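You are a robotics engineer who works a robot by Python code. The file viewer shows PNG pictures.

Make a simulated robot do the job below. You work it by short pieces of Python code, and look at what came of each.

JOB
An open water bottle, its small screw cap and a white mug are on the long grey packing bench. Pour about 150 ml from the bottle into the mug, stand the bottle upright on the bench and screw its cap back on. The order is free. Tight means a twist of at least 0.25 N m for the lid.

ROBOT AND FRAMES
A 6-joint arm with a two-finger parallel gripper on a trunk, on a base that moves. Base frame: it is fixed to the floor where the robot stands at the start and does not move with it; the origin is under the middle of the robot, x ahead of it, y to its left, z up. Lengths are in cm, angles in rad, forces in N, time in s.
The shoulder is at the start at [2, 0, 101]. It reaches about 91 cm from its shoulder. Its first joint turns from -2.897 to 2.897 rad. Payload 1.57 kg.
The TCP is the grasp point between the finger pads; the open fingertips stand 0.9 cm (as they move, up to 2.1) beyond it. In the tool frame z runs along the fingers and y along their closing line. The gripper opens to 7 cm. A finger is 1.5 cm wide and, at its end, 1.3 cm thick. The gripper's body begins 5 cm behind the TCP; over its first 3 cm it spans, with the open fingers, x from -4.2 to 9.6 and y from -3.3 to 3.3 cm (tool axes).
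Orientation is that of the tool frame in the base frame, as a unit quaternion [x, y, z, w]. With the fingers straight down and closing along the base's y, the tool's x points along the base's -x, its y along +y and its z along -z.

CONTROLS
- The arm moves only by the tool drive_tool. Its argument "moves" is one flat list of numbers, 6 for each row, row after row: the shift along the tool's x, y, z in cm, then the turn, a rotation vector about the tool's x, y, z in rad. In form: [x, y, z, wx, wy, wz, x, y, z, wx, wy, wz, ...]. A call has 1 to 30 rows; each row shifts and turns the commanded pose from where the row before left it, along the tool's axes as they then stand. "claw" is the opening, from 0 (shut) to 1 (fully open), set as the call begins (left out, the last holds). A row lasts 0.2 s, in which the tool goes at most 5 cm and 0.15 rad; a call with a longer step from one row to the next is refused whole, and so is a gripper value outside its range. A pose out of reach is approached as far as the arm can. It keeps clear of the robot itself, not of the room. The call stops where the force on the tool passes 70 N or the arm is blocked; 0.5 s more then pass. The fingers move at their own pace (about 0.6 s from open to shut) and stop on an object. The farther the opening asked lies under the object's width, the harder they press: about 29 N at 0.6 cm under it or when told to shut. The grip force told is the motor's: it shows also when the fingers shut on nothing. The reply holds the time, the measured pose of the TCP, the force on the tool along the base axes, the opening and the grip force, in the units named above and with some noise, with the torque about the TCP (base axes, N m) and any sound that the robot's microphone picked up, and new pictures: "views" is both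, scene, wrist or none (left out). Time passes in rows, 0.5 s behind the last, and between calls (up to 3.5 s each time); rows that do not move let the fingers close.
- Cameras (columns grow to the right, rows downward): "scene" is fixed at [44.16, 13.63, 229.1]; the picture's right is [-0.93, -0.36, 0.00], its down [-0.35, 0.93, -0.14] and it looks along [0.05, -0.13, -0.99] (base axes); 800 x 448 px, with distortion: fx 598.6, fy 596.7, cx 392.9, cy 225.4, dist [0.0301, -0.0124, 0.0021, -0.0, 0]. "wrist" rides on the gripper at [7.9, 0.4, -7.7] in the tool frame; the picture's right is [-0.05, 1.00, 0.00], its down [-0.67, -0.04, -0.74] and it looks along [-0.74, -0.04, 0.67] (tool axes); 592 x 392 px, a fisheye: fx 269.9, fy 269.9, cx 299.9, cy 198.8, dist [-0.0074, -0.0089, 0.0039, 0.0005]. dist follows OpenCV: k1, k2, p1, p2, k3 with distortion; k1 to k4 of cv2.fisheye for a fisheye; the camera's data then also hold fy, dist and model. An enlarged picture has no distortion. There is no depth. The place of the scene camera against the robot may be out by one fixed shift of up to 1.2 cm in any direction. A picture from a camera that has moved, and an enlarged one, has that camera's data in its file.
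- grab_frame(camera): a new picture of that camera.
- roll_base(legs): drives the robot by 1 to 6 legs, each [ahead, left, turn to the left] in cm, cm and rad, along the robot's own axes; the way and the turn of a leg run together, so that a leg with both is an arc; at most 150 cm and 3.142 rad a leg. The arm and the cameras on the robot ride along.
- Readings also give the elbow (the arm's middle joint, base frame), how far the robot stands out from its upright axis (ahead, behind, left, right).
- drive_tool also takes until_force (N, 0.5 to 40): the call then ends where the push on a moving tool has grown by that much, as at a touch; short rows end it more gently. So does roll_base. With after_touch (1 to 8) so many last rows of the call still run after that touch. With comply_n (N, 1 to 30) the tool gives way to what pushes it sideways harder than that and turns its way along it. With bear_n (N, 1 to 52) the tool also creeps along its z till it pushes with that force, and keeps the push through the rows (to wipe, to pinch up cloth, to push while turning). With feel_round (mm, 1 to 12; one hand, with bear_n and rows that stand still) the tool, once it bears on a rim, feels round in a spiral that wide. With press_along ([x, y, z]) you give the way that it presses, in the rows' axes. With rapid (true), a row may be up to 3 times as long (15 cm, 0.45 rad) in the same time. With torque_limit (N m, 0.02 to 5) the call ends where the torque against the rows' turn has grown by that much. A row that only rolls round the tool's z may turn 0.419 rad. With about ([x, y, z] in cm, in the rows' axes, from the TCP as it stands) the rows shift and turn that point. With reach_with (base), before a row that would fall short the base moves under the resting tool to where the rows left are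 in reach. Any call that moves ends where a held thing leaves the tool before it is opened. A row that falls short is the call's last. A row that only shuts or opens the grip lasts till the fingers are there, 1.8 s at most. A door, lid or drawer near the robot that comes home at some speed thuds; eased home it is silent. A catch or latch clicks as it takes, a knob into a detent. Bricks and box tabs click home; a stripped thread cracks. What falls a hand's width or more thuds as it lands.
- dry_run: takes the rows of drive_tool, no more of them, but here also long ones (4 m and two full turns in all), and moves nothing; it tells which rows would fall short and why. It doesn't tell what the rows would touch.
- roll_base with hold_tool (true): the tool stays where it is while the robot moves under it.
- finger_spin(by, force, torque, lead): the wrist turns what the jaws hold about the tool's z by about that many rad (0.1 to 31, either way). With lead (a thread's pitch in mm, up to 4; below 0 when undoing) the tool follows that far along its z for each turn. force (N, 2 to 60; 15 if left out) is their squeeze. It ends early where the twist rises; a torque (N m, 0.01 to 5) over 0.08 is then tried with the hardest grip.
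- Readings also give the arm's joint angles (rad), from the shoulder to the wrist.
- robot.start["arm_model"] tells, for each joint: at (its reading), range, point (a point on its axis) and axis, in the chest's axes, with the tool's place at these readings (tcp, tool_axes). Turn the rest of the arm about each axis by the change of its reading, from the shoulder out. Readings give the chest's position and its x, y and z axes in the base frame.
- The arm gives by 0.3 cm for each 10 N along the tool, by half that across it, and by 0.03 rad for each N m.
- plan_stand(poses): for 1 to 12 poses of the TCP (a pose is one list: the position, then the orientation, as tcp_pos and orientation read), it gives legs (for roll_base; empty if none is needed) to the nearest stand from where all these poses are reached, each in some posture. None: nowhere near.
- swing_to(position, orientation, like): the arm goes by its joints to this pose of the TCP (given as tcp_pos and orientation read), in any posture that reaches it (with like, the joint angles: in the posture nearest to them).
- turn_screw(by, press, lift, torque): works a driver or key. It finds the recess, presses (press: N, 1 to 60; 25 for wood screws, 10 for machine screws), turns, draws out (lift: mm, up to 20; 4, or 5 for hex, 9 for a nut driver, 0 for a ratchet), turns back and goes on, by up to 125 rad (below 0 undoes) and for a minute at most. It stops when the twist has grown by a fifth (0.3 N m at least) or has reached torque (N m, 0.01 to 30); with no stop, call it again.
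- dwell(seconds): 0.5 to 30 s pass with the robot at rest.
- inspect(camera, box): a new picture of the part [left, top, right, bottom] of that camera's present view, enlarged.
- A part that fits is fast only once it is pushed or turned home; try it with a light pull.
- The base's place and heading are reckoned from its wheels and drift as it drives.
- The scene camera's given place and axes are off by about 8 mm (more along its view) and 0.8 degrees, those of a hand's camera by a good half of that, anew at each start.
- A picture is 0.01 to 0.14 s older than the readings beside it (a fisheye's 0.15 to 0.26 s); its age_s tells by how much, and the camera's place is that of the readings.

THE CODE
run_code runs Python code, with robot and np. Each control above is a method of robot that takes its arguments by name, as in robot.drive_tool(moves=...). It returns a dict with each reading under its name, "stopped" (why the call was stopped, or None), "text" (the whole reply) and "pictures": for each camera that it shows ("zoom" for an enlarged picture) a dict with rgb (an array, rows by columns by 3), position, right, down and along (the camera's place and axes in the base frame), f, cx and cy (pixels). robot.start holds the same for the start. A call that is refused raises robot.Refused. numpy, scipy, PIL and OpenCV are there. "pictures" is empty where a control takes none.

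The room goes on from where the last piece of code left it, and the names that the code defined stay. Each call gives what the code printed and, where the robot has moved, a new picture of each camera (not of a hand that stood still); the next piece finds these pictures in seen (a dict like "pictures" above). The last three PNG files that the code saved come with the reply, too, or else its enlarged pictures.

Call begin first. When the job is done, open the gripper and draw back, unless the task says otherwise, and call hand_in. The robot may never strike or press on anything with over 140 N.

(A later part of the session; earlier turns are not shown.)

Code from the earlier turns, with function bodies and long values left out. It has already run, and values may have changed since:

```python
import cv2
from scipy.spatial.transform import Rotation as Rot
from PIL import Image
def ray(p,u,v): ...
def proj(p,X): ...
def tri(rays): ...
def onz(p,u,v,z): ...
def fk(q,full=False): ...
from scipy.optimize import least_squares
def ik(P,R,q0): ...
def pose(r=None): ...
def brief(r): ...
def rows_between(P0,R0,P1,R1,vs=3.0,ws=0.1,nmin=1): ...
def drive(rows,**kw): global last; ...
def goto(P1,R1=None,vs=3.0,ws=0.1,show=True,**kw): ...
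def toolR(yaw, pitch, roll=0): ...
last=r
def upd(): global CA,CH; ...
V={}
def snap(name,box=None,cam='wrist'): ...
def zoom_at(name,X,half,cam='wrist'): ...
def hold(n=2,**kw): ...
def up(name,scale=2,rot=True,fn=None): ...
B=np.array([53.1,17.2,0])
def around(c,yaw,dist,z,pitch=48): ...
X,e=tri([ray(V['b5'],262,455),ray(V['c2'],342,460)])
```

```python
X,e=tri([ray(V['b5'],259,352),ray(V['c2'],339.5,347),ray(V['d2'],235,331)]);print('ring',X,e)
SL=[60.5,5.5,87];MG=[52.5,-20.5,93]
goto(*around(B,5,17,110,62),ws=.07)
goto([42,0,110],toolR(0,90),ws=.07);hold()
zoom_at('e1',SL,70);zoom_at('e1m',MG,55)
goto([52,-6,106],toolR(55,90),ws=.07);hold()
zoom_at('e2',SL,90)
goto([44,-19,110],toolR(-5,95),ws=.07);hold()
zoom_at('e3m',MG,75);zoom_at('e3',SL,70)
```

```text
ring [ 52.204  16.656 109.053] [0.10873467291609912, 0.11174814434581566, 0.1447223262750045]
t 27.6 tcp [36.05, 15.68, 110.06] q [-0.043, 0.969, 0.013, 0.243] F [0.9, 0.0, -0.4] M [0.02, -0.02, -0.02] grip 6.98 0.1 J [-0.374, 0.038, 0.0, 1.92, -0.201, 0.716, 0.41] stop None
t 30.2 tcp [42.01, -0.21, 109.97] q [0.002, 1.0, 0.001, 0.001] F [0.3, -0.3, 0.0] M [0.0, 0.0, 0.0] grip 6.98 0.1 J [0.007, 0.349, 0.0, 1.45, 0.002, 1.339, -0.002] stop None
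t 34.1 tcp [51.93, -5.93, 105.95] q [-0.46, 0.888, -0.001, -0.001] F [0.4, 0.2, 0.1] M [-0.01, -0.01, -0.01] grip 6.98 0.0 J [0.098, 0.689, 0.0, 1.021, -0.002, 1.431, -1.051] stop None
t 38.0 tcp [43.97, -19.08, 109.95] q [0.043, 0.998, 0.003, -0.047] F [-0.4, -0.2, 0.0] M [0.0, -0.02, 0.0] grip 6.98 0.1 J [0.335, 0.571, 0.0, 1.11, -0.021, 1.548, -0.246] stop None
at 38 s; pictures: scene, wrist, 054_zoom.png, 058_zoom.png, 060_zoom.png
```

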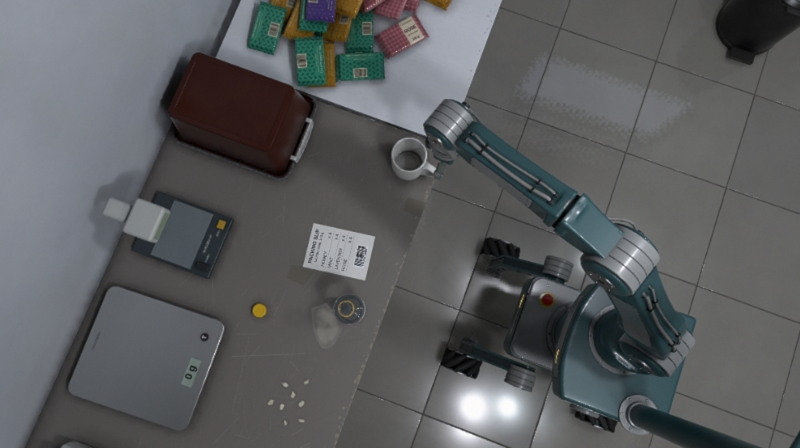

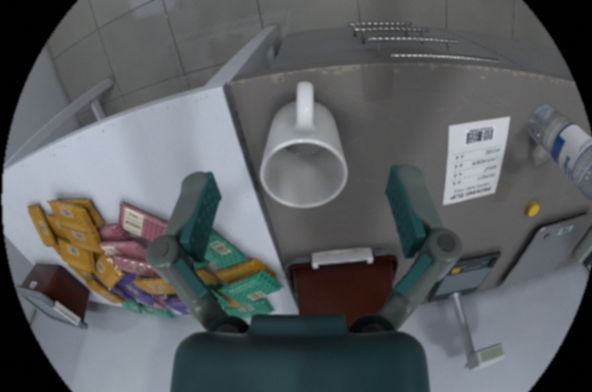

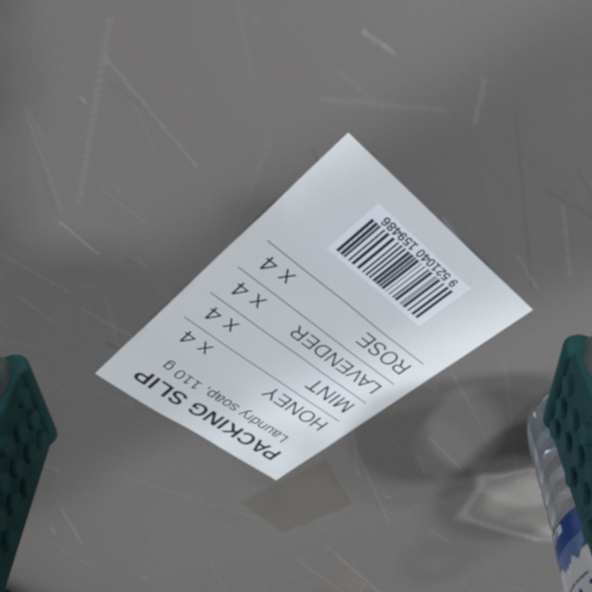

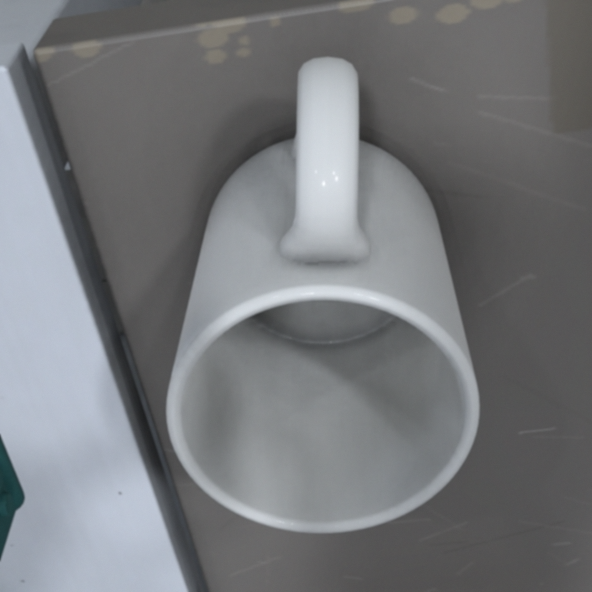

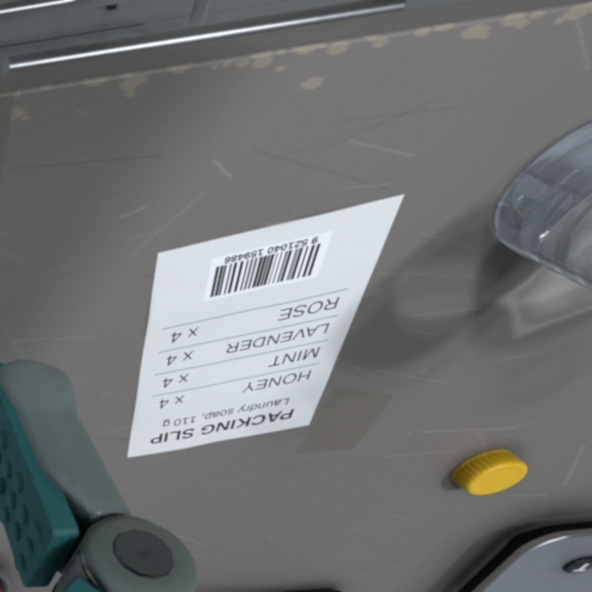

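```python
goto([50,-5,102],toolR(-60,70),ws=.07);hold()
zoom_at('f1m',MG,75)
goto([54,2,97],toolR(-25,100),ws=.07);hold()
zoom_at('f2',SL,150)
goto([45,0,98],toolR(15,65),ws=.07);hold()
zoom_at('f3',SL,90)
up('f1m',1,False);up('e1',1,False);up('f2',1,False)
```

```text
t 42.2 tcp [50.04, -4.83, 102.17] q [0.496, 0.851, -0.085, 0.154] F [-0.2, 0.0, -0.6] M [-0.02, 0.0, 0.02] grip 6.98 0.0 J [-0.01, 0.541, 0.0, 1.412, -0.356, 1.033, 1.227] stop None
t 46.2 tcp [54.01, 1.85, 96.93] q [0.216, 0.973, 0.018, -0.085] F [-0.2, -0.6, 0.7] M [0.02, -0.04, 0.0] grip 6.98 0.1 J [-0.002, 0.913, 0.0, 0.88, 0.075, 1.506, 0.431] stop None
t 50.0 tcp [45.12, -0.02, 98.1] q [-0.128, 0.968, 0.026, 0.213] F [0.0, -0.6, 0.4] M [0.04, 0.01, 0.04] grip 6.98 0.1 J [0.047, 0.353, 0.0, 1.852, 0.25, 0.534, -0.497] stop None
at 51 s; pictures: scene, wrist, f1m.png, e1.png, f2.png
```

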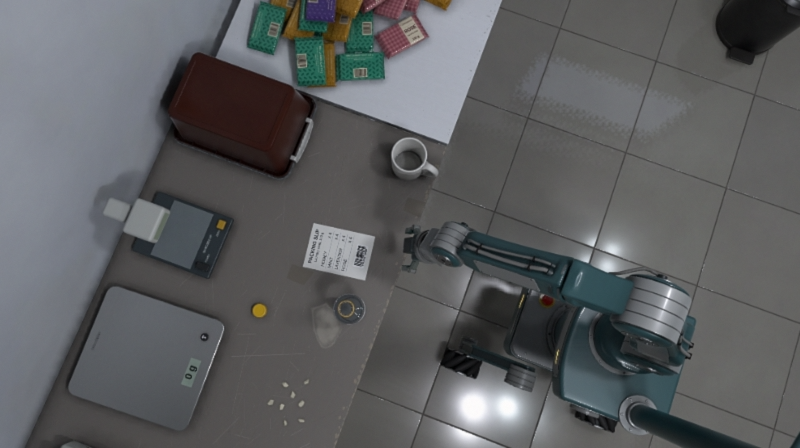

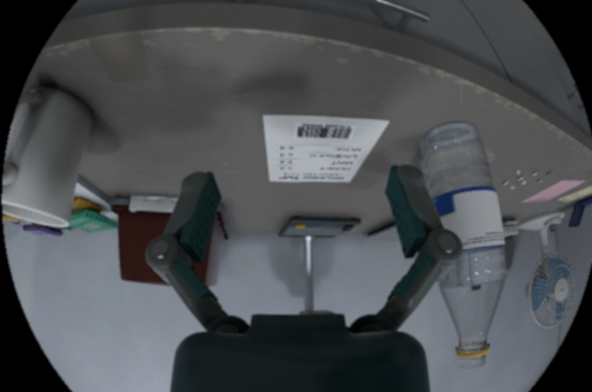

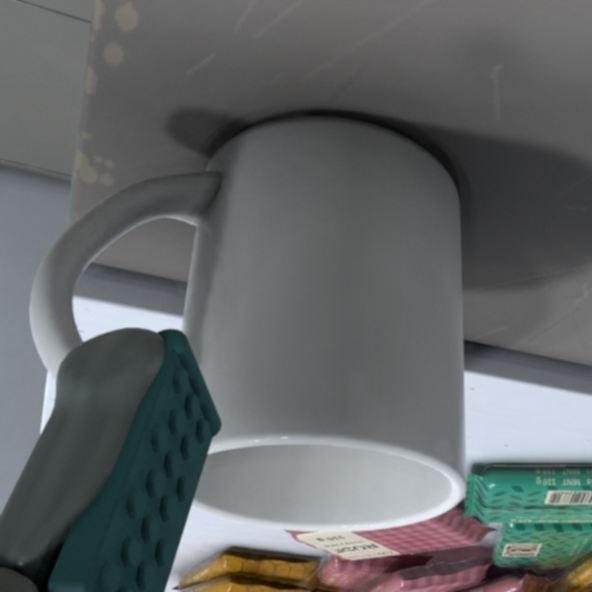

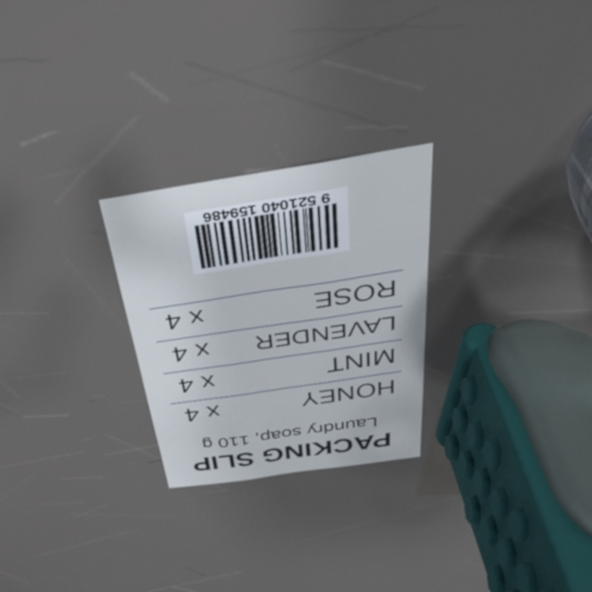

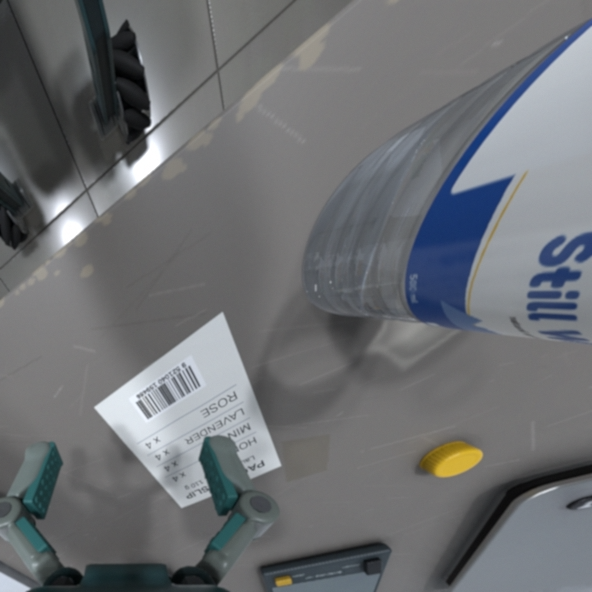

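```python
obs={'e1':dict(A=(99.5,200),B=(433,142.5),C=(420,457),D=(169.5,488)),
'e2':dict(A=(348.5,132.5),B=(532.5,310),C=(276.5,480),D=(95.5,373.5)),
'e3':dict(A=(158,253),B=(404,194.5),C=(309,425.5),D=(127.5,457.5)),
'f2':dict(A=(94.5,407),B=(222,312),C=(281,466),D=(181.5,507)),
'c1':dict(B=(204,70),C=(81,233)),'d1':dict(A=(112.5,279.5),B=(188,223)),'b3':dict(C=(131,397)),
'b5':dict(R=(259,352)),'c2':dict(R=(339.5,347)),'d2':dict(R=(235,331))}
pts={k:tri([ray(V[n],*o[k]) for n,o in obs.items() if k in o])[0] for k in 'ABCDR'}
print(pts)
obs['f3']={k:tuple(proj(V['f3'],pts[k])[0]) for k in 'ABCD'}
def refine(n,uv,w=6):
    g=cv2.cvtColor(V[n]['rgb'],cv2.COLOR_RGB2GRAY).astype(np.float32)
    c=cv2.cornerSubPix(g,np.array([[uv]],np.float32),(w,w),(-1,-1),(3,50,.01));return tuple(c[0,0].astype(float))
for n,o in obs.items():
    for k in o:
        if k!='R':
            new=refine(n,o[k],12 if n=='f3' else 6)
            if n=='f3': new=refine(n,new)
            print(n,k,np.array(o[k]),np.array(new));o[k]=new
def corr(p,x):
    P,R=p['tcp'];q=dict(p);dR=R@Rot.from_rotvec(x[3:6]).as_matrix()@R.T
    q['position']=np.array(p['position'])+R@x[:3]
    for k in('right','down','along'):q[k]=dR@np.array(p[k])
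    return q
keys='ABCDR'
def res(x):
    out=[]
    for n,o in obs.items():
        q=corr(V[n],x)
        for k,uv in o.items():
            X=x[6+3*keys.index(k):9+3*keys.index(k)];oo,d=ray(q,*uv)
            out+=list(np.cross(X-oo,d)/0.05)
    out+=list(x[:3]/0.4)+list(x[3:6]/0.008)
    return np.array(out)
x0=np.r_[np.zeros(6),np.concatenate([pts[k] for k in keys])]
print('rms before',np.sqrt(np.mean(res(x0)[:-6]**2))*.05)
s=least_squares(res,x0);CAL=s.x[:6];print(CAL,s.x[6:].reshape(-1,3),'rms',np.sqrt(np.mean(s.fun[:-6]**2))*.05)
print(np.sqrt(np.diag(np.linalg.inv(s.jac.T@s.jac)))[:9])
im=V['f3']['rgb'].copy()
for k,uv in obs['f3'].items():cv2.circle(im,(int(uv[0]),int(uv[1])),4,(255,0,0))
Image.fromarray(im).save('o.png')
```

```text
{'A': array([53.338, -0.809, 88.88 ]), 'B': array([51.775,  9.669, 88.85 ]), 'C': array([66.57 , 11.68 , 89.022]), 'D': array([67.802,  1.216, 89.457]), 'R': array([ 52.204,  16.656, 109.053])}
e1 A [ 99.5 200. ] [ 98.269 199.489]
e1 B [433.  142.5] [432.516 142.271]
e1 C [420 457] [419.722 456.103]
e1 D [169.5 488. ] [168.599 487.682]
e2 A [348.5 132.5] [347.8   131.887]
e2 B [532.5 310. ] [532.551 309.304]
e2 C [276.5 480. ] [275.73  480.038]
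e2 D [ 95.5 373.5] [ 94.544 372.919]
e3 A [158 253] [157.527 252.533]
e3 B [404.  194.5] [404.02 193.74]
e3 C [309.  425.5] [308.543 424.617]
e3 D [127.5 457.5] [126.86 457.05]
f2 A [ 94.5 407. ] [ 93.377 406.901]
f2 B [222 312] [222.116 311.243]
f2 C [281 466] [281.125 465.374]
f2 D [181.5 507. ] [181.099 507.771]
c1 B [204  70] [204.54   69.435]
c1 C [ 81 233] [ 81.065 233.062]
d1 A [112.5 279.5] [111.432 280.053]
d1 B [188 223] [187.613 222.776]
b3 C [131 397] [130.669 396.165]
f3 A [141.433 246.452] [130.623 247.368]
f3 B [509.012 253.715] [507.961 258.104]
f3 C [377.792 442.201] [379.162 444.073]
f3 D [155.876 447.552] [153.28  441.561]
rms before 0.1782424165148987
[-0.169  0.165  0.882  0.01  -0.009  0.003] [[ 53.421  -1.023  88.673]
 [ 51.909   9.406  88.65 ]
 [ 66.493  11.446  88.808]
 [ 67.968   1.046  88.893]
 [ 52.234  16.668 108.612]] rms 0.05020518220390903
[0.047 0.047 0.057 0.001 0.002 0.001 0.033 0.034 0.076]
at 51 s; pictures: o.png
```

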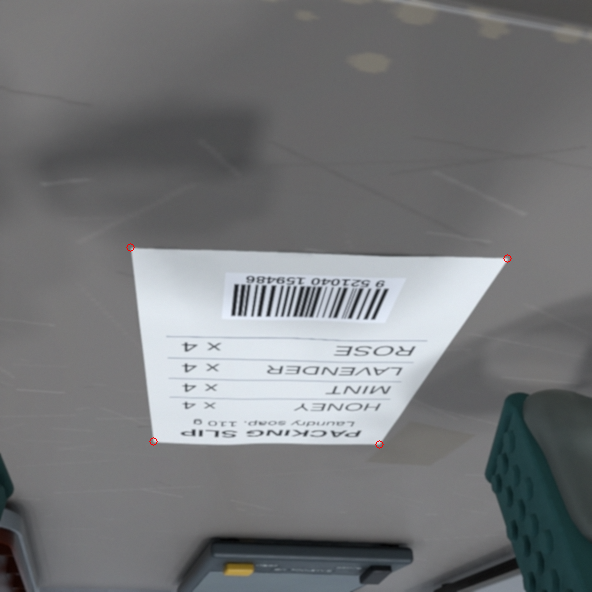

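```python
def C(n): return corr(V[n],CAL)
BA=np.array([52.23,16.67])
def sil(n,u,v,ax=None):
    ax=BA if ax is None else ax
    o,d=ray(C(n),u,v);t=((ax-o[:2])@d[:2])/(d[:2]@d[:2]);X=o+t*d
    s=np.sign(d[0]*(X[1]-ax[1])-d[1]*(X[0]-ax[0]))
    return round(s*np.linalg.norm(X[:2]-ax),2),round(X[2],2)
def front(n,u,v,r,ax=None,far=False):
    ax=BA if ax is None else ax
    o,d=ray(C(n),u,v);a=d[:2]@d[:2];b=2*(o[:2]-ax)@d[:2];c=(o[:2]-ax)@(o[:2]-ax)-r*r
    t=(-b+(1 if far else -1)*np.sqrt(b*b-4*a*c))/(2*a);return o+t*d
for n,pp in [('b2',[(112,20),(418,20),(117,120),(420,112),(121,190),(418,185),(131,252),(416,245),(175,360),(382,345),(221,475),(342,468)]),
 ('b3',[(165,215),(398,215),(170,440),(406,430),(174,580),(411,580)]),
 ('c2',[(196,322),(480,316),(205,350),(474,345),(234,455),(451,450),(228,425),(453,405)]),('d2',[(100,309),(369,303),(107,335),(364,328),(134,440),(340,435)]),('c1',[(242,280),(360,280)]),('d1',[(225,300),(340,300)])]:
    print(n,[tuple(map(float,sil(n,*p))) for p in pp])
print('water',front('b2',275,250,3.1),'label top',front('b2',270,100,3.25),'label bot',front('b3',285,397,3.25),'bottom',front('b3',282,132,2.9))
print('mouth top',front('c2',342,471,1.25),front('d2',237,449,1.25),front('b5',262,486,1.25))
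# mug rim
rim={'e3m':[(167,410),(479,408),(322,286),(322,532),(215,322),(430,322),(212,495),(437,493)],'f1m':[(467,490),(290,435),(350,529),(400,447),(230,440),(240,515),(430,517)]}
def rr(x):
    out=[]
    for n,pp in rim.items():
        th=np.linspace(0,2*np.pi,720);cir=proj(C(n),np.c_[x[0]+x[3]*np.cos(th),x[1]+x[3]*np.sin(th),np.full(720,x[2])])
        for p in pp:
            X=onz(C(n),*p,x[2]);out.append(np.hypot(X[0]-x[0],X[1]-x[1])-x[3])
    return out
s=least_squares(rr,[52,-20,98,4]);print('mug',s.x,s.fun);MUG=s.x
print('cap',tri([ray(C('c1'),182.5,328),ray(C('d1'),483.5,292),ray(C('e3'),494,478),ray(C('f2'),457,464)]))
```

```text
b2 [(-3.34, 97.53), (3.18, 97.73), (-3.33, 99.62), (3.17, 99.67), (-3.31, 101.1), (3.09, 101.21), (-3.16, 102.42), (3.01, 102.49), (-2.32, 104.81), (2.21, 104.65), (-1.42, 107.41), (1.25, 107.36)]
b3 [(-3.19, 88.99), (3.09, 89.15), (-3.33, 94.87), (3.14, 94.79), (-3.39, 98.62), (3.16, 98.83)]
c2 [(-1.63, 108.37), (1.72, 108.38), (-1.53, 108.7), (1.64, 108.71), (-1.22, 109.93), (1.33, 109.92), (-1.28, 109.58), (1.37, 109.4)]
d2 [(-1.56, 108.21), (1.72, 108.22), (-1.48, 108.52), (1.65, 108.52), (-1.17, 109.79), (1.32, 109.79)]
c1 [(-3.17, 95.13), (3.29, 95.44)]
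d1 [(-3.12, 96.16), (3.32, 96.27)]
water [ 49.157  16.264 102.442] label top [49.007 16.255 99.637] label bot [49.019 16.166 94.817] bottom [49.346 16.362 88.56 ]
mouth top [ 51.469  15.678 110.031] [ 51.233  17.424 109.828] [ 51.007  16.411 109.917]
mug [ 52.335 -19.829  98.235   3.988] [ 0.038 -0.025  0.175 -0.209  0.118  0.06  -0.125 -0.159  0.131 -0.032
  0.277  0.034 -0.108 -0.396  0.223]
cap (array([71.972, 24.415, 89.606]), [0.08443071911416082, 0.13438128366195615, 0.08337061401600937, 0.15329621163662208])
at 51 s; pictures: none, as the robot has not moved
```

```python
ZB=88.65
prof_h=[0,0.3,0.8,6,6.2,11,11.2,13.6,13.85,16.1,18.7,19.2,21.3]
prof_r=[2.6,2.9,3.1,3.12,3.18,3.18,3.12,3.12,3.04,2.21,1.28,1.15,1.08]
hh=np.linspace(0.1,21.3,850);rad=np.interp(hh,prof_h,prof_r);dh=hh[1]-hh[0]
def vol(theta,head=0):
    t=np.radians(theta);zl=21.3*np.cos(t)-1.08*np.sin(t)+head
    c=np.clip((zl-hh*np.cos(t))/np.sin(t)/rad,-1,1)
    return float(np.sum(rad**2*(np.pi-np.arccos(c)+c*np.sqrt(1-c*c)))*dh)
print('V0',np.sum(np.pi*rad[hh<13.8]**2)*dh)
print([(t,round(vol(t))) for t in range(60,92,2)])
print('edge',onz(C('b1'),100,24,ZB),onz(C('b1'),500,44,ZB),onz(C('e3m'),300,14,ZB))
goto([39,0,110],toolR(0,65),ws=.07)
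R=toolR(0,15);q,e=ik(np.array([40,0,110.]),R,[0,0,0,2.2,0,-.6,0]);print(q,e)
r=robot.swing_to(position=[40,0,110],orientation=list(Rot.from_matrix(R).as_quat()),like=list(q));last=r;brief(r)
```

```text
V0 421.6040823803811
[(60, 498), (62, 496), (64, 492), (66, 486), (68, 479), (70, 471), (72, 459), (74, 444), (76, 425), (78, 398), (80, 363), (82, 320), (84, 275), (86, 228), (88, 181), (90, 136)]
edge [44.986  9.887 88.65 ] [44.772 23.645 88.65 ] [ 45.207 -19.591  88.65 ]
t 52.2 tcp [38.89, -0.06, 109.97] q [0.002, 0.976, 0.001, 0.219] F [0.3, 1.1, -0.9] M [-0.01, -0.01, 0.01] grip 6.98 0.1 J [0.009, 0.058, 0.0, 1.887, 0.009, 0.754, -0.009] stop None
[ 0.001 -0.014  0.     2.36   0.003 -0.514 -0.002] 1.0100148043553222e-13
t 54.5 tcp [40.11, -0.03, 109.94] q [0.002, 0.794, -0.002, 0.608] F [-0.2, 0.0, 1.2] M [-0.01, -0.03, -0.01] grip 6.98 0.1 J [0.003, -0.021, 0.0, 2.361, 0.007, -0.508, -0.005] stop None
at 55 s; pictures: scene, wrist
```

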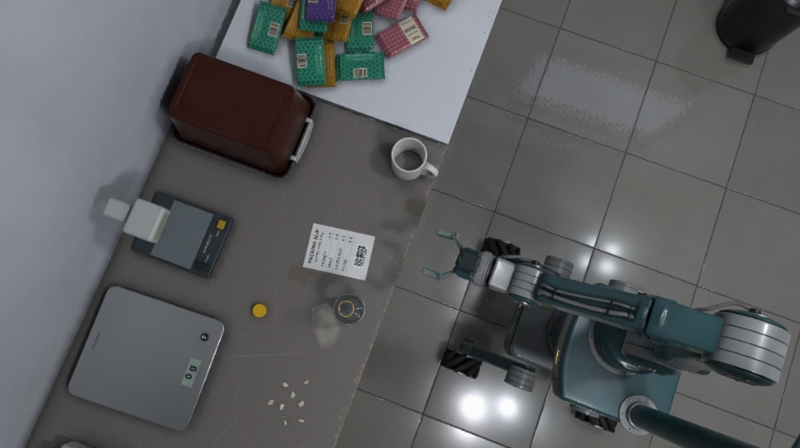

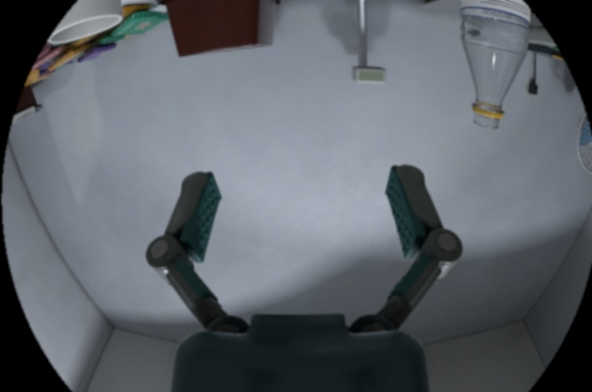

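```python
def Rx(deg,yaw=0):
    a=np.array([np.cos(np.radians(yaw)),np.sin(np.radians(yaw)),0]);return Rot.from_rotvec(a*np.radians(deg)).as_matrix()
def meanF(t=3):
    global last
    r=robot.dwell(seconds=t);last=r;return np.array(r['mean force'])
print('F0',meanF(4))
Pp=np.array([42,-2,110.])
for th in(30,60,85):
    q,e=ik(Pp,Rx(th)@toolR(0,15),last['joint angles']);print(th,q,e)
goto(Pp,Rx(85)@toolR(0,15),ws=.1)
print('F85',meanF(4))
zoom_at('g1',pose()[0]+np.array([-8,2,0]),55,'scene')
p=V['g1'];P,R=pose()
im=p['rgb'].copy()
for t in [(0,0,0),(9.6,0,-5),(-4.2,0,-5),(9.6,0,-8),(-4.2,0,-8),(7.9,.4,-7.7)]:
    u,v=proj(p,P+R@np.array(t))[0];cv2.circle(im,(int(u),int(v)),3,(255,0,0),-1)
Image.fromarray(im).resize((im.shape[1]*3//2,im.shape[0]*3//2)).save('o.png')
```

```text
F0 [ 0.12  0.1  -0.06]
30 [ 0.134  0.057  0.     2.301 -0.464 -0.605  0.869] 3.6419789715530785e-14
60 [ 0.187  0.101  0.     2.312 -0.59  -0.794  1.445] 4.176509830911677e-14
85 [ 0.205  0.15   0.     2.328 -0.574 -0.965  1.828] 3.191661473533344e-14
t 62.1 tcp [41.93, -2.03, 110.06] q [0.409, 0.585, 0.539, 0.448] F [-0.2, -0.4, -1.1] M [-0.01, -0.01, -0.04] grip 6.98 0.0 J [0.211, 0.141, 0.0, 2.328, -0.588, -0.967, 1.841] stop None
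F85 [ 0.06 -0.03  0.  ]
at 66 s; pictures: scene, wrist, o.png
```

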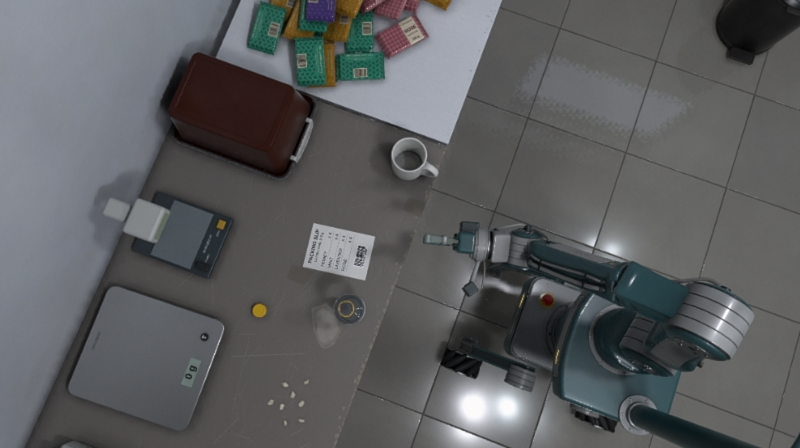

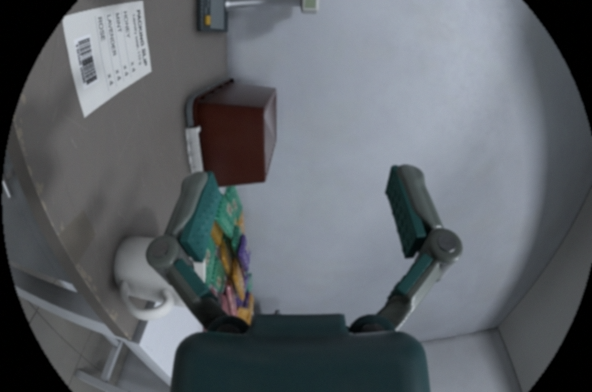

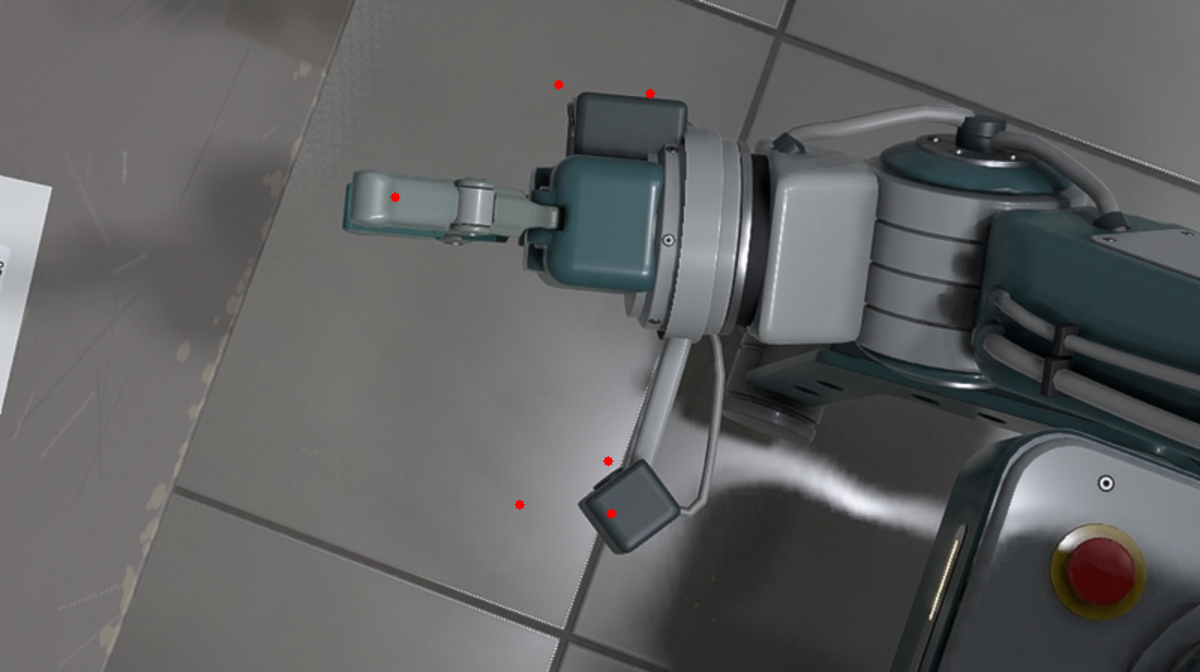

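```python
def settle(P1,R1,tol=0.06,n=3):
    for i in range(n):
        P,R=pose()
        if np.linalg.norm(P-P1)<tol and Rot.from_matrix(R.T@R1).magnitude()<0.004:break
        goto(P1,R1,show=False)
    brief(last)
RG=toolR(5,10);fw=np.array([np.cos(np.radians(5)),np.sin(np.radians(5)),0])
PG=np.array([BA[0],BA[1],ZB+9.2])
goto([41,2,108],toolR(0,10),ws=.1)
goto(PG-10*fw+[0,0,4],RG,vs=2.5)
goto(PG-7*fw,RG,vs=1.5);settle(PG-7*fw,RG)
hold()
p=snap('h1',[150,30,450,330])
def overlay(n,Xs,fn='o.png',scale=2,cal=True,col=(255,0,0)):
    p=C(n) if cal else V[n]
    im=cv2.resize(p['rgb'],None,fx=scale,fy=scale,interpolation=cv2.INTER_CUBIC)
    for u,v in proj(p,Xs):
        if abs(u)<3000 and abs(v)<3000: cv2.circle(im,(int(round((u+.5)*scale-.5)),int(round((v+.5)*scale-.5))),1,col,-1)
    Image.fromarray(im).save(fn)
def circ(c,z,r,n=60):
    th=np.linspace(0,2*np.pi,n,endpoint=False);return np.c_[c[0]+r*np.cos(th),c[1]+r*np.sin(th),np.full(n,z)]
P,R=pose()
Xs=np.vstack([circ(BA,99.65,3.24),circ(BA,94.8,3.24),circ(BA,108.6,1.6)]+[P+R@np.array([x,y,z]) for x in(-.75,.75) for y in(-3.5,3.5) for z in np.arange(-2,1,.15)])
overlay('h1',Xs)
```

```text
t 69.5 tcp [40.89, 2.02, 108.03] q [0.0, 0.766, -0.003, 0.643] F [0.1, 0.1, -0.5] M [0.0, -0.05, -0.02] grip 6.98 0.1 J [-0.063, 0.073, 0.0, 2.384, 0.105, -0.714, -0.072] stop None
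t 71.3 tcp [42.19, 15.97, 101.92] q [-0.03, 0.765, 0.03, 0.643] F [-0.2, -0.7, -0.2] M [0.01, 0.02, 0.02] grip 6.98 0.1 J [-0.4, 0.312, 0.0, 2.295, 0.398, -0.899, -0.19] stop None
t 72.4 tcp [45.24, 16.23, 97.83] q [-0.035, 0.766, 0.028, 0.641] F [0.0, -1.0, 0.5] M [0.0, -0.02, 0.0] grip 6.98 0.0 J [-0.374, 0.464, 0.0, 2.21, 0.353, -0.949, -0.159] stop None
t 74.0 tcp [45.32, 15.99, 97.75] q [-0.034, 0.764, 0.028, 0.644] F [-0.2, 0.1, 0.2] M [-0.01, -0.01, 0.02] grip 6.98 0.1 J [-0.37, 0.468, 0.0, 2.213, 0.344, -0.962, -0.152] stop None
at 74 s; pictures: scene, wrist, o.png
```

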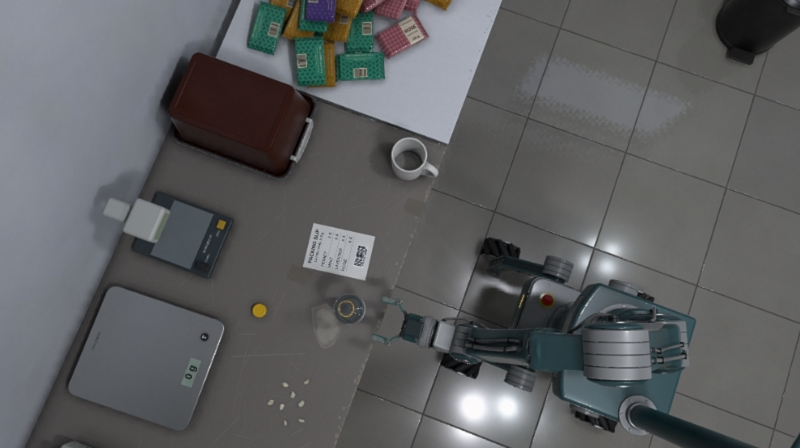

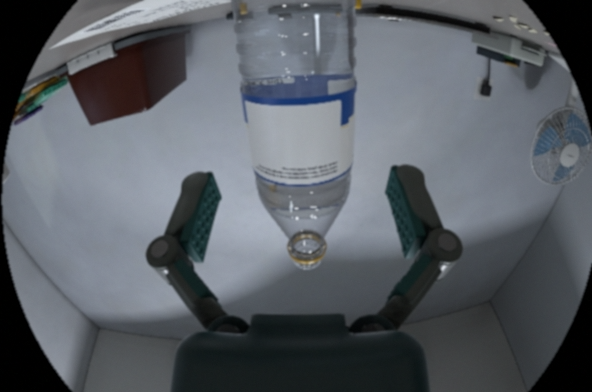

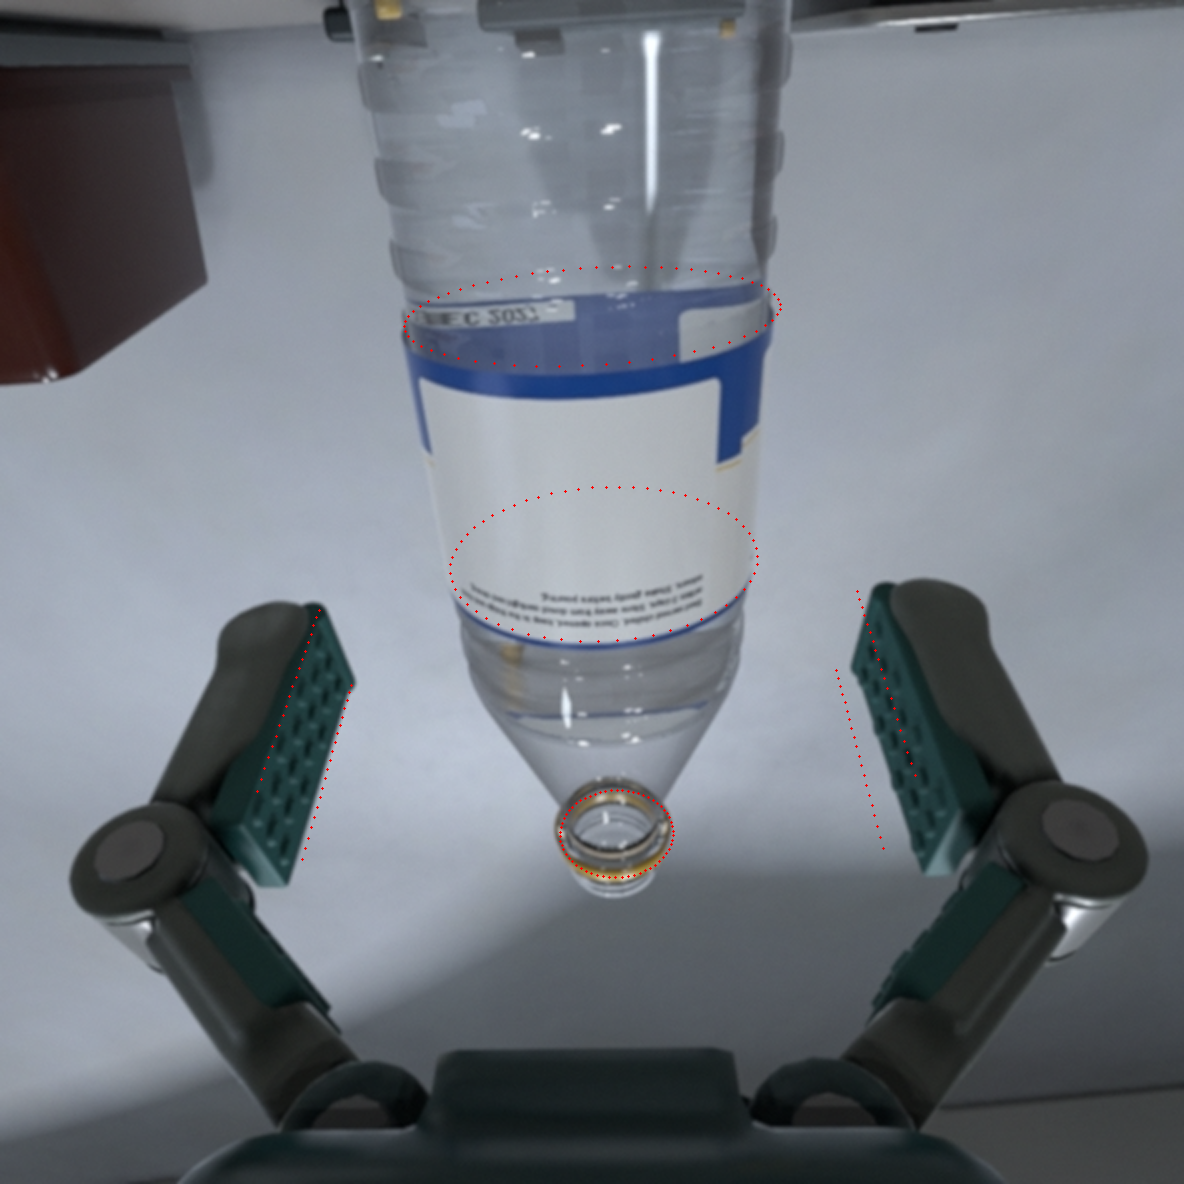

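```python
lf=np.array([-fw[1],fw[0],0])
PG2=PG-0.12*lf
goto(PG2-2.5*fw,RG,vs=0.8,until_force=4)
hold()
p=snap('h2',[150,30,450,330])
P,R=pose()
print((P-PG)@lf)
Xs=np.vstack([circ(BA,99.65,3.24),circ(BA,94.8,3.24),circ(BA,P[2],3.24)]+[P+R@np.array([x,y,z]) for x in(-.75,.75) for y in(-3.5,3.5) for z in np.arange(-2,1,.15)])
overlay('h2',Xs)
```

```text
t 76.6 tcp [49.76, 16.48, 97.79] q [-0.034, 0.765, 0.028, 0.643] F [-0.2, -0.5, -0.2] M [0.02, -0.04, 0.01] grip 6.98 0.0 J [-0.339, 0.541, 0.0, 2.068, 0.323, -0.888, -0.164] stop None
0.03770275378515093
at 77 s; pictures: scene, wrist, o.png
```

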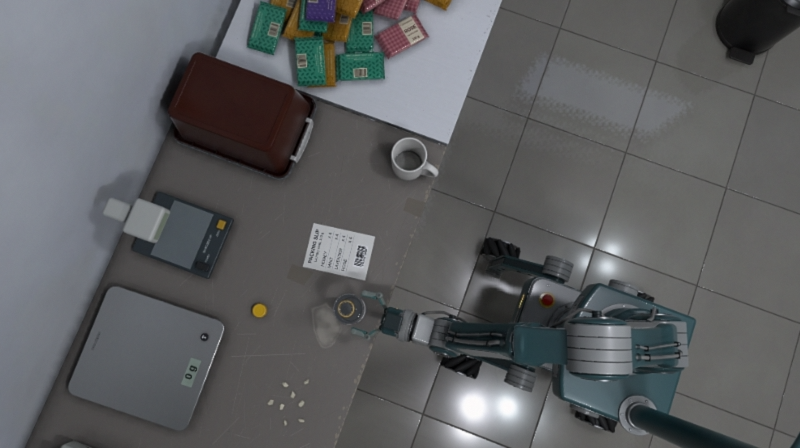

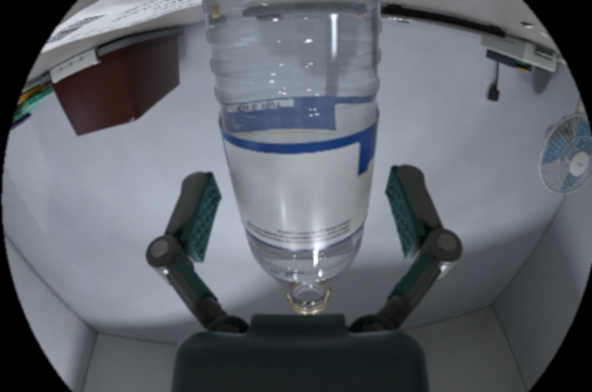

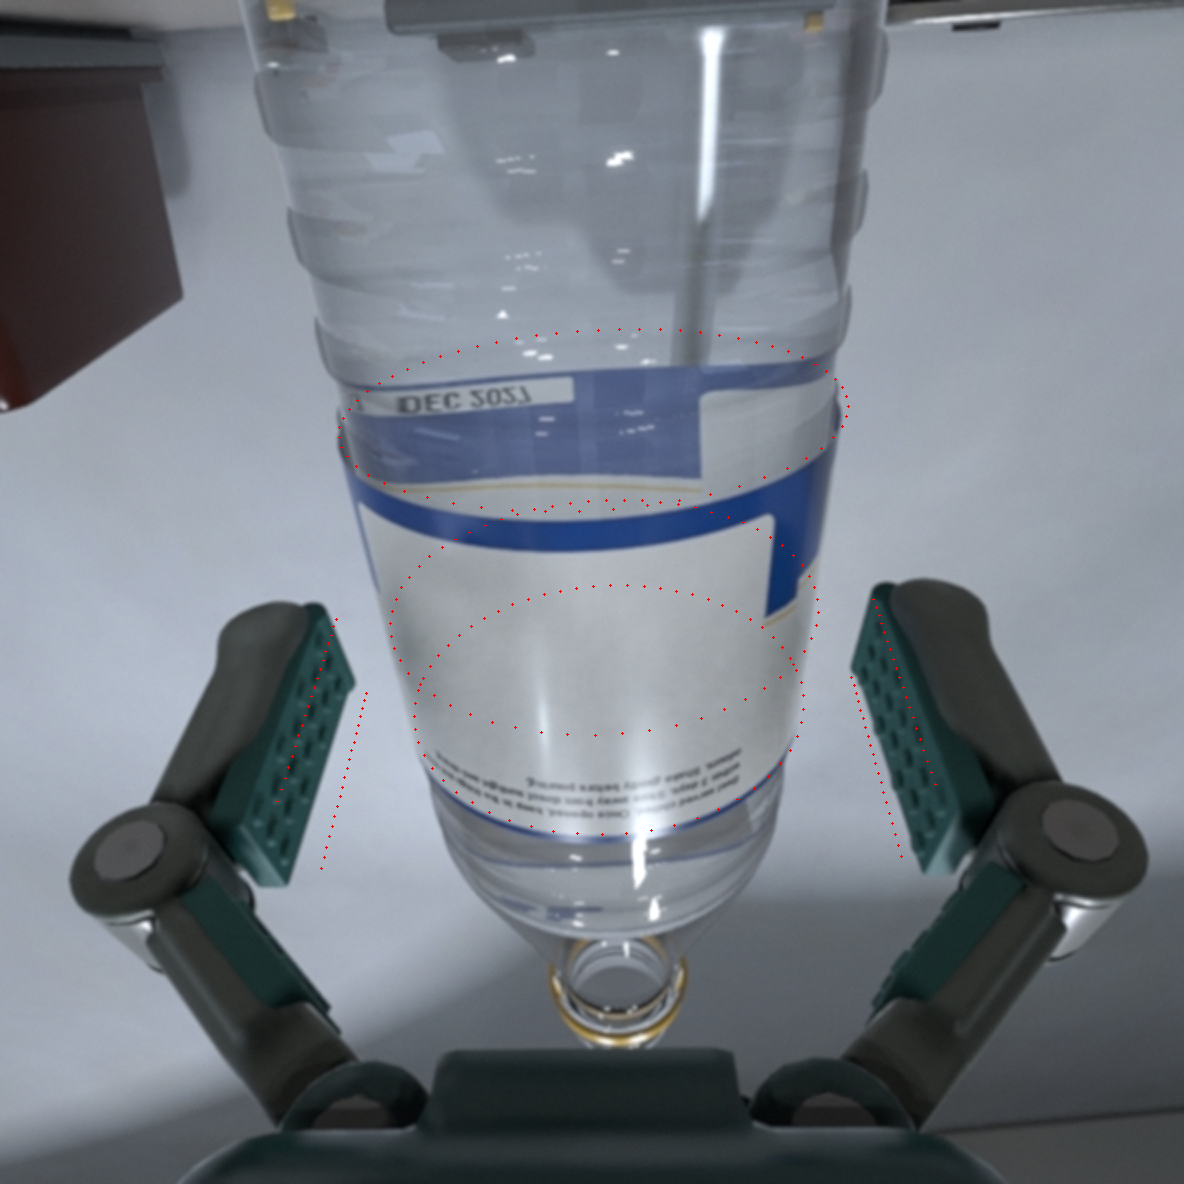

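```python
for n,p in V.items():
    if n.endswith('full') or n.startswith('g1'):continue
    P,R=p['tcp'];print(n,R.T@(p['position']-P),R.T@p['along'],R.T@p['right'])
for i in range(4):
    r=hold(1);print(r['tcp_pos'],r['orientation'],r['joint angles'])
r=robot.grab_frame(camera='wrist');print(r['text'],r['pictures']['wrist']['position'])
```

```text
b1 [ 7.951  0.484 -7.465] [-0.744 -0.04   0.667] [-0.054  0.999 -0.   ]
b2 [ 8.151  0.316 -7.542] [-0.744 -0.039  0.667] [-0.054  0.999 -0.001]
b3 [ 8.151  0.316 -7.542] [-0.744 -0.039  0.667] [-0.054  0.999 -0.001]
b4 [ 8.151  0.316 -7.542] [-0.744 -0.039  0.667] [-0.054  0.999 -0.001]
b5 [ 8.151  0.316 -7.542] [-0.744 -0.039  0.667] [-0.054  0.999 -0.001]
c1 [ 7.959  0.422 -7.597] [-0.744 -0.039  0.667] [-0.053  0.999 -0.   ]
c2 [ 7.959  0.422 -7.597] [-0.744 -0.039  0.667] [-0.053  0.999 -0.   ]
d1 [ 8.002  0.425 -7.557] [-0.743 -0.038  0.669] [-0.054  0.999 -0.002]
d2 [ 8.002  0.425 -7.557] [-0.743 -0.038  0.669] [-0.054  0.999 -0.002]
e1 [ 7.957  0.483 -7.665] [-0.744 -0.04   0.668] [-0.052  0.999  0.001]
e1m [ 7.957  0.483 -7.665] [-0.744 -0.04   0.668] [-0.052  0.999  0.001]
e2 [ 7.882  0.551 -7.679] [-0.745 -0.042  0.665] [-0.055  0.998  0.001]
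e3m [ 7.929  0.474 -7.621] [-0.743 -0.04   0.668] [-0.053  0.999  0.   ]
e3 [ 7.929  0.474 -7.621] [-0.743 -0.04   0.668] [-0.053  0.999  0.   ]
f1m [ 7.775  0.569 -7.578] [-0.742 -0.042  0.669] [-0.055  0.998  0.   ]
f2 [ 7.835  0.283 -7.569] [-0.746 -0.037  0.665] [-0.051  0.999 -0.002]
f3 [ 7.931  0.366 -7.574] [-0.744 -0.038  0.667] [-0.053  0.999 -0.003]
h1 [ 7.906  0.391 -7.665] [-0.744 -0.038  0.667] [-0.052  0.999 -0.001]
h2 [ 7.996  0.207 -7.603] [-0.743 -0.041  0.668] [-0.055  0.998 -0.001]
[49.74, 16.49, 97.8] [-0.034, 0.764, 0.028, 0.643] [-0.339, 0.539, 0.0, 2.068, 0.323, -0.888, -0.164]
[49.74, 16.49, 97.8] [-0.034, 0.764, 0.028, 0.643] [-0.339, 0.541, 0.0, 2.068, 0.323, -0.888, -0.164]
[49.74, 16.49, 97.8] [-0.034, 0.764, 0.028, 0.643] [-0.339, 0.541, 0.0, 2.068, 0.323, -0.888, -0.164]
[49.74, 16.49, 97.8] [-0.034, 0.764, 0.028, 0.643] [-0.339, 0.541, 0.0, 2.068, 0.323, -0.888, -0.164]
taken [40.9  15.92 91.22]
at 78 s; pictures: scene, wrist
```

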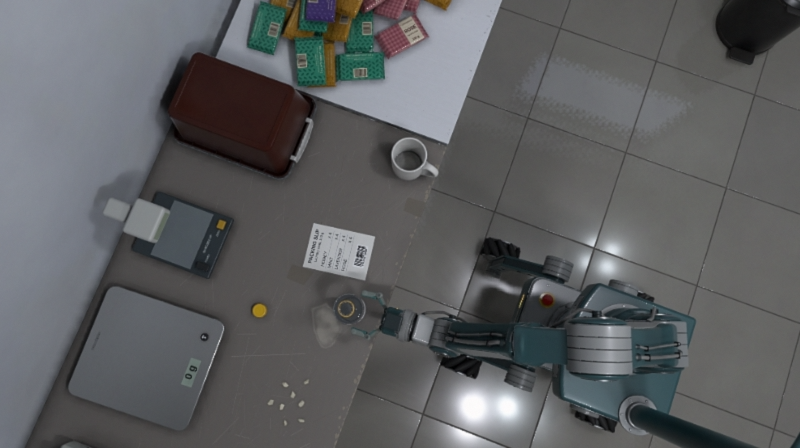

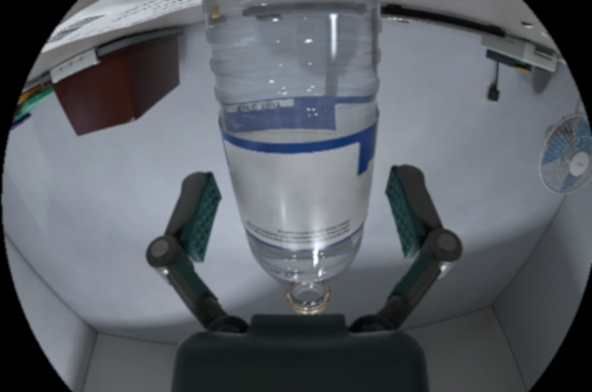

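```python
ca=np.array([-0.7437,-0.0393,0.6674]);ca/=np.linalg.norm(ca);cr=np.array([-0.0535,0.9986,-0.0005]);cr-=ca*(cr@ca);cr/=np.linalg.norm(cr)
RC=np.c_[cr,np.cross(ca,cr),ca];TC=np.array([7.93,0.42,-7.63])
def pose_from(p):
    M=np.c_[p['right'],p['down'],p['along']];R=Rot.from_matrix(M@RC.T).as_matrix()
    return np.array(p['position'])-R@TC,R
def cpose():
    return pose_from(robot.grab_frame(camera='wrist')['pictures']['wrist'])
def snap(name,box=None,cam='wrist'):
    r=robot.grab_frame(camera=cam) if box is None else robot.inspect(camera=cam,box=[int(b) for b in box])
    p=dict(r['pictures'][cam if box is None else 'zoom']);p['tcp']=pose_from(p) if cam=='wrist' else pose();V[name]=p;return p
def goto(P1,R1=None,vs=3.0,ws=0.1,show=True,**kw):
    P0,R0=cpose()
    if R1 is None:R1=R0
    rows=rows_between(P0,R0,np.array(P1,float),R1,vs,ws)
    while rows:
        r=drive(rows[:30],**kw);rows=rows[30:]
        if r['stopped']:break
    if show:brief(r)
    return r
def shift(d,vs=1.0,show=True,**kw):
    P0,R0=cpose();d=np.array(d,float)
    r=drive(rows_between(P0,R0,P0+d,R0,vs,1),**kw)
    if show:brief(r)
    return r
print(cpose())
Fe=meanF(4);print('empty',Fe)
shift(2.6*fw,vs=0.4,until_force=3)
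print(cpose()[0])
p=snap('h3',[150,30,450,330]);up('h3',2,False)
```

```text
(array([49.779, 16.273, 97.725]), array([[-0.171, -0.088,  0.981],
       [-0.014,  0.996,  0.086],
       [-0.985,  0.001, -0.171]]))
empty [-0.04  0.05 -0.12]
t 84.0 tcp [52.36, 16.6, 97.81] q [-0.034, 0.764, 0.028, 0.643] F [-0.7, -0.6, -0.7] M [0.01, 0.0, -0.01] grip 6.98 0.1 J [-0.323, 0.581, 0.0, 1.981, 0.316, -0.841, -0.173] stop None
[52.472 16.417 97.835]
at 84 s; pictures: scene, wrist, h3.png
```

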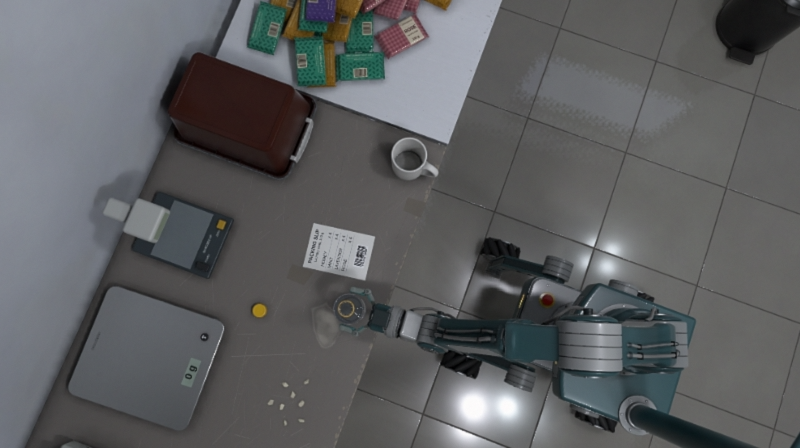

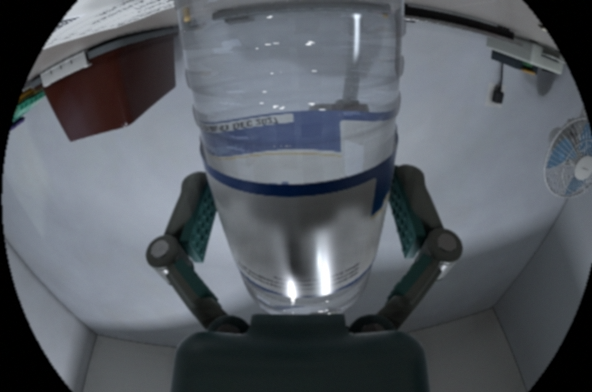

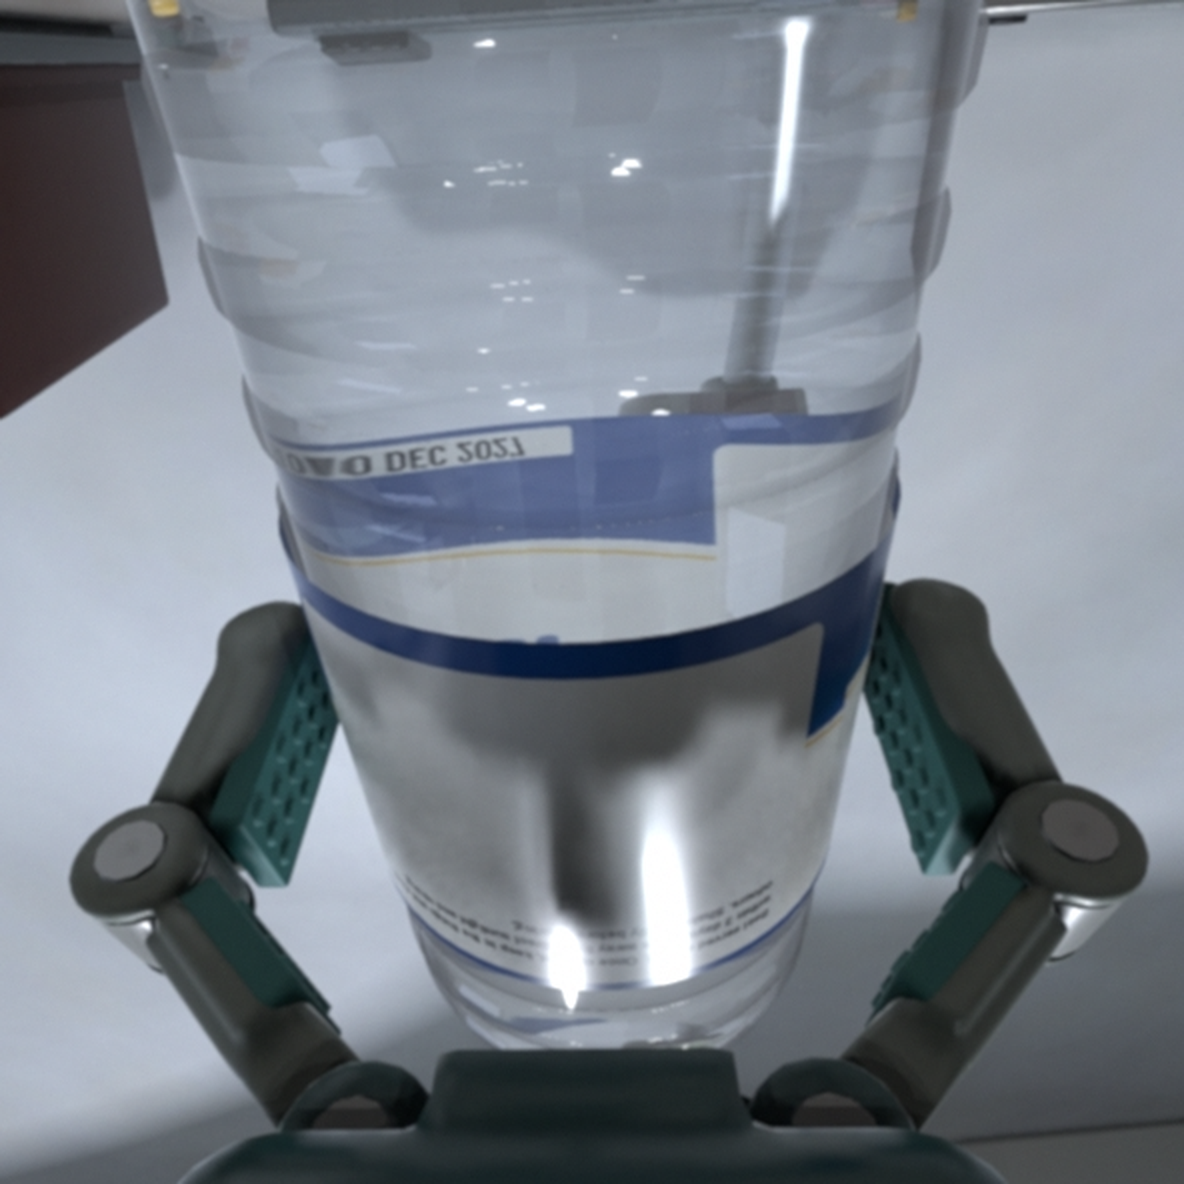

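```python
r=hold(4,claw=6.05/7);brief(r)
print(meanF(1.5))
p=snap('h4',[150,30,450,330]);up('h4',1,False)
```

```text
t 85.4 tcp [52.34, 16.62, 97.84] q [-0.033, 0.765, 0.031, 0.643] F [-1.5, -0.4, 2.5] M [0.02, 0.0, -0.01] grip 6.15 6.7 J [-0.323, 0.579, 0.0, 1.979, 0.316, -0.834, -0.168] stop None
[-0.93  0.18  2.57]
at 87 s; pictures: scene, wrist, h4.png
```

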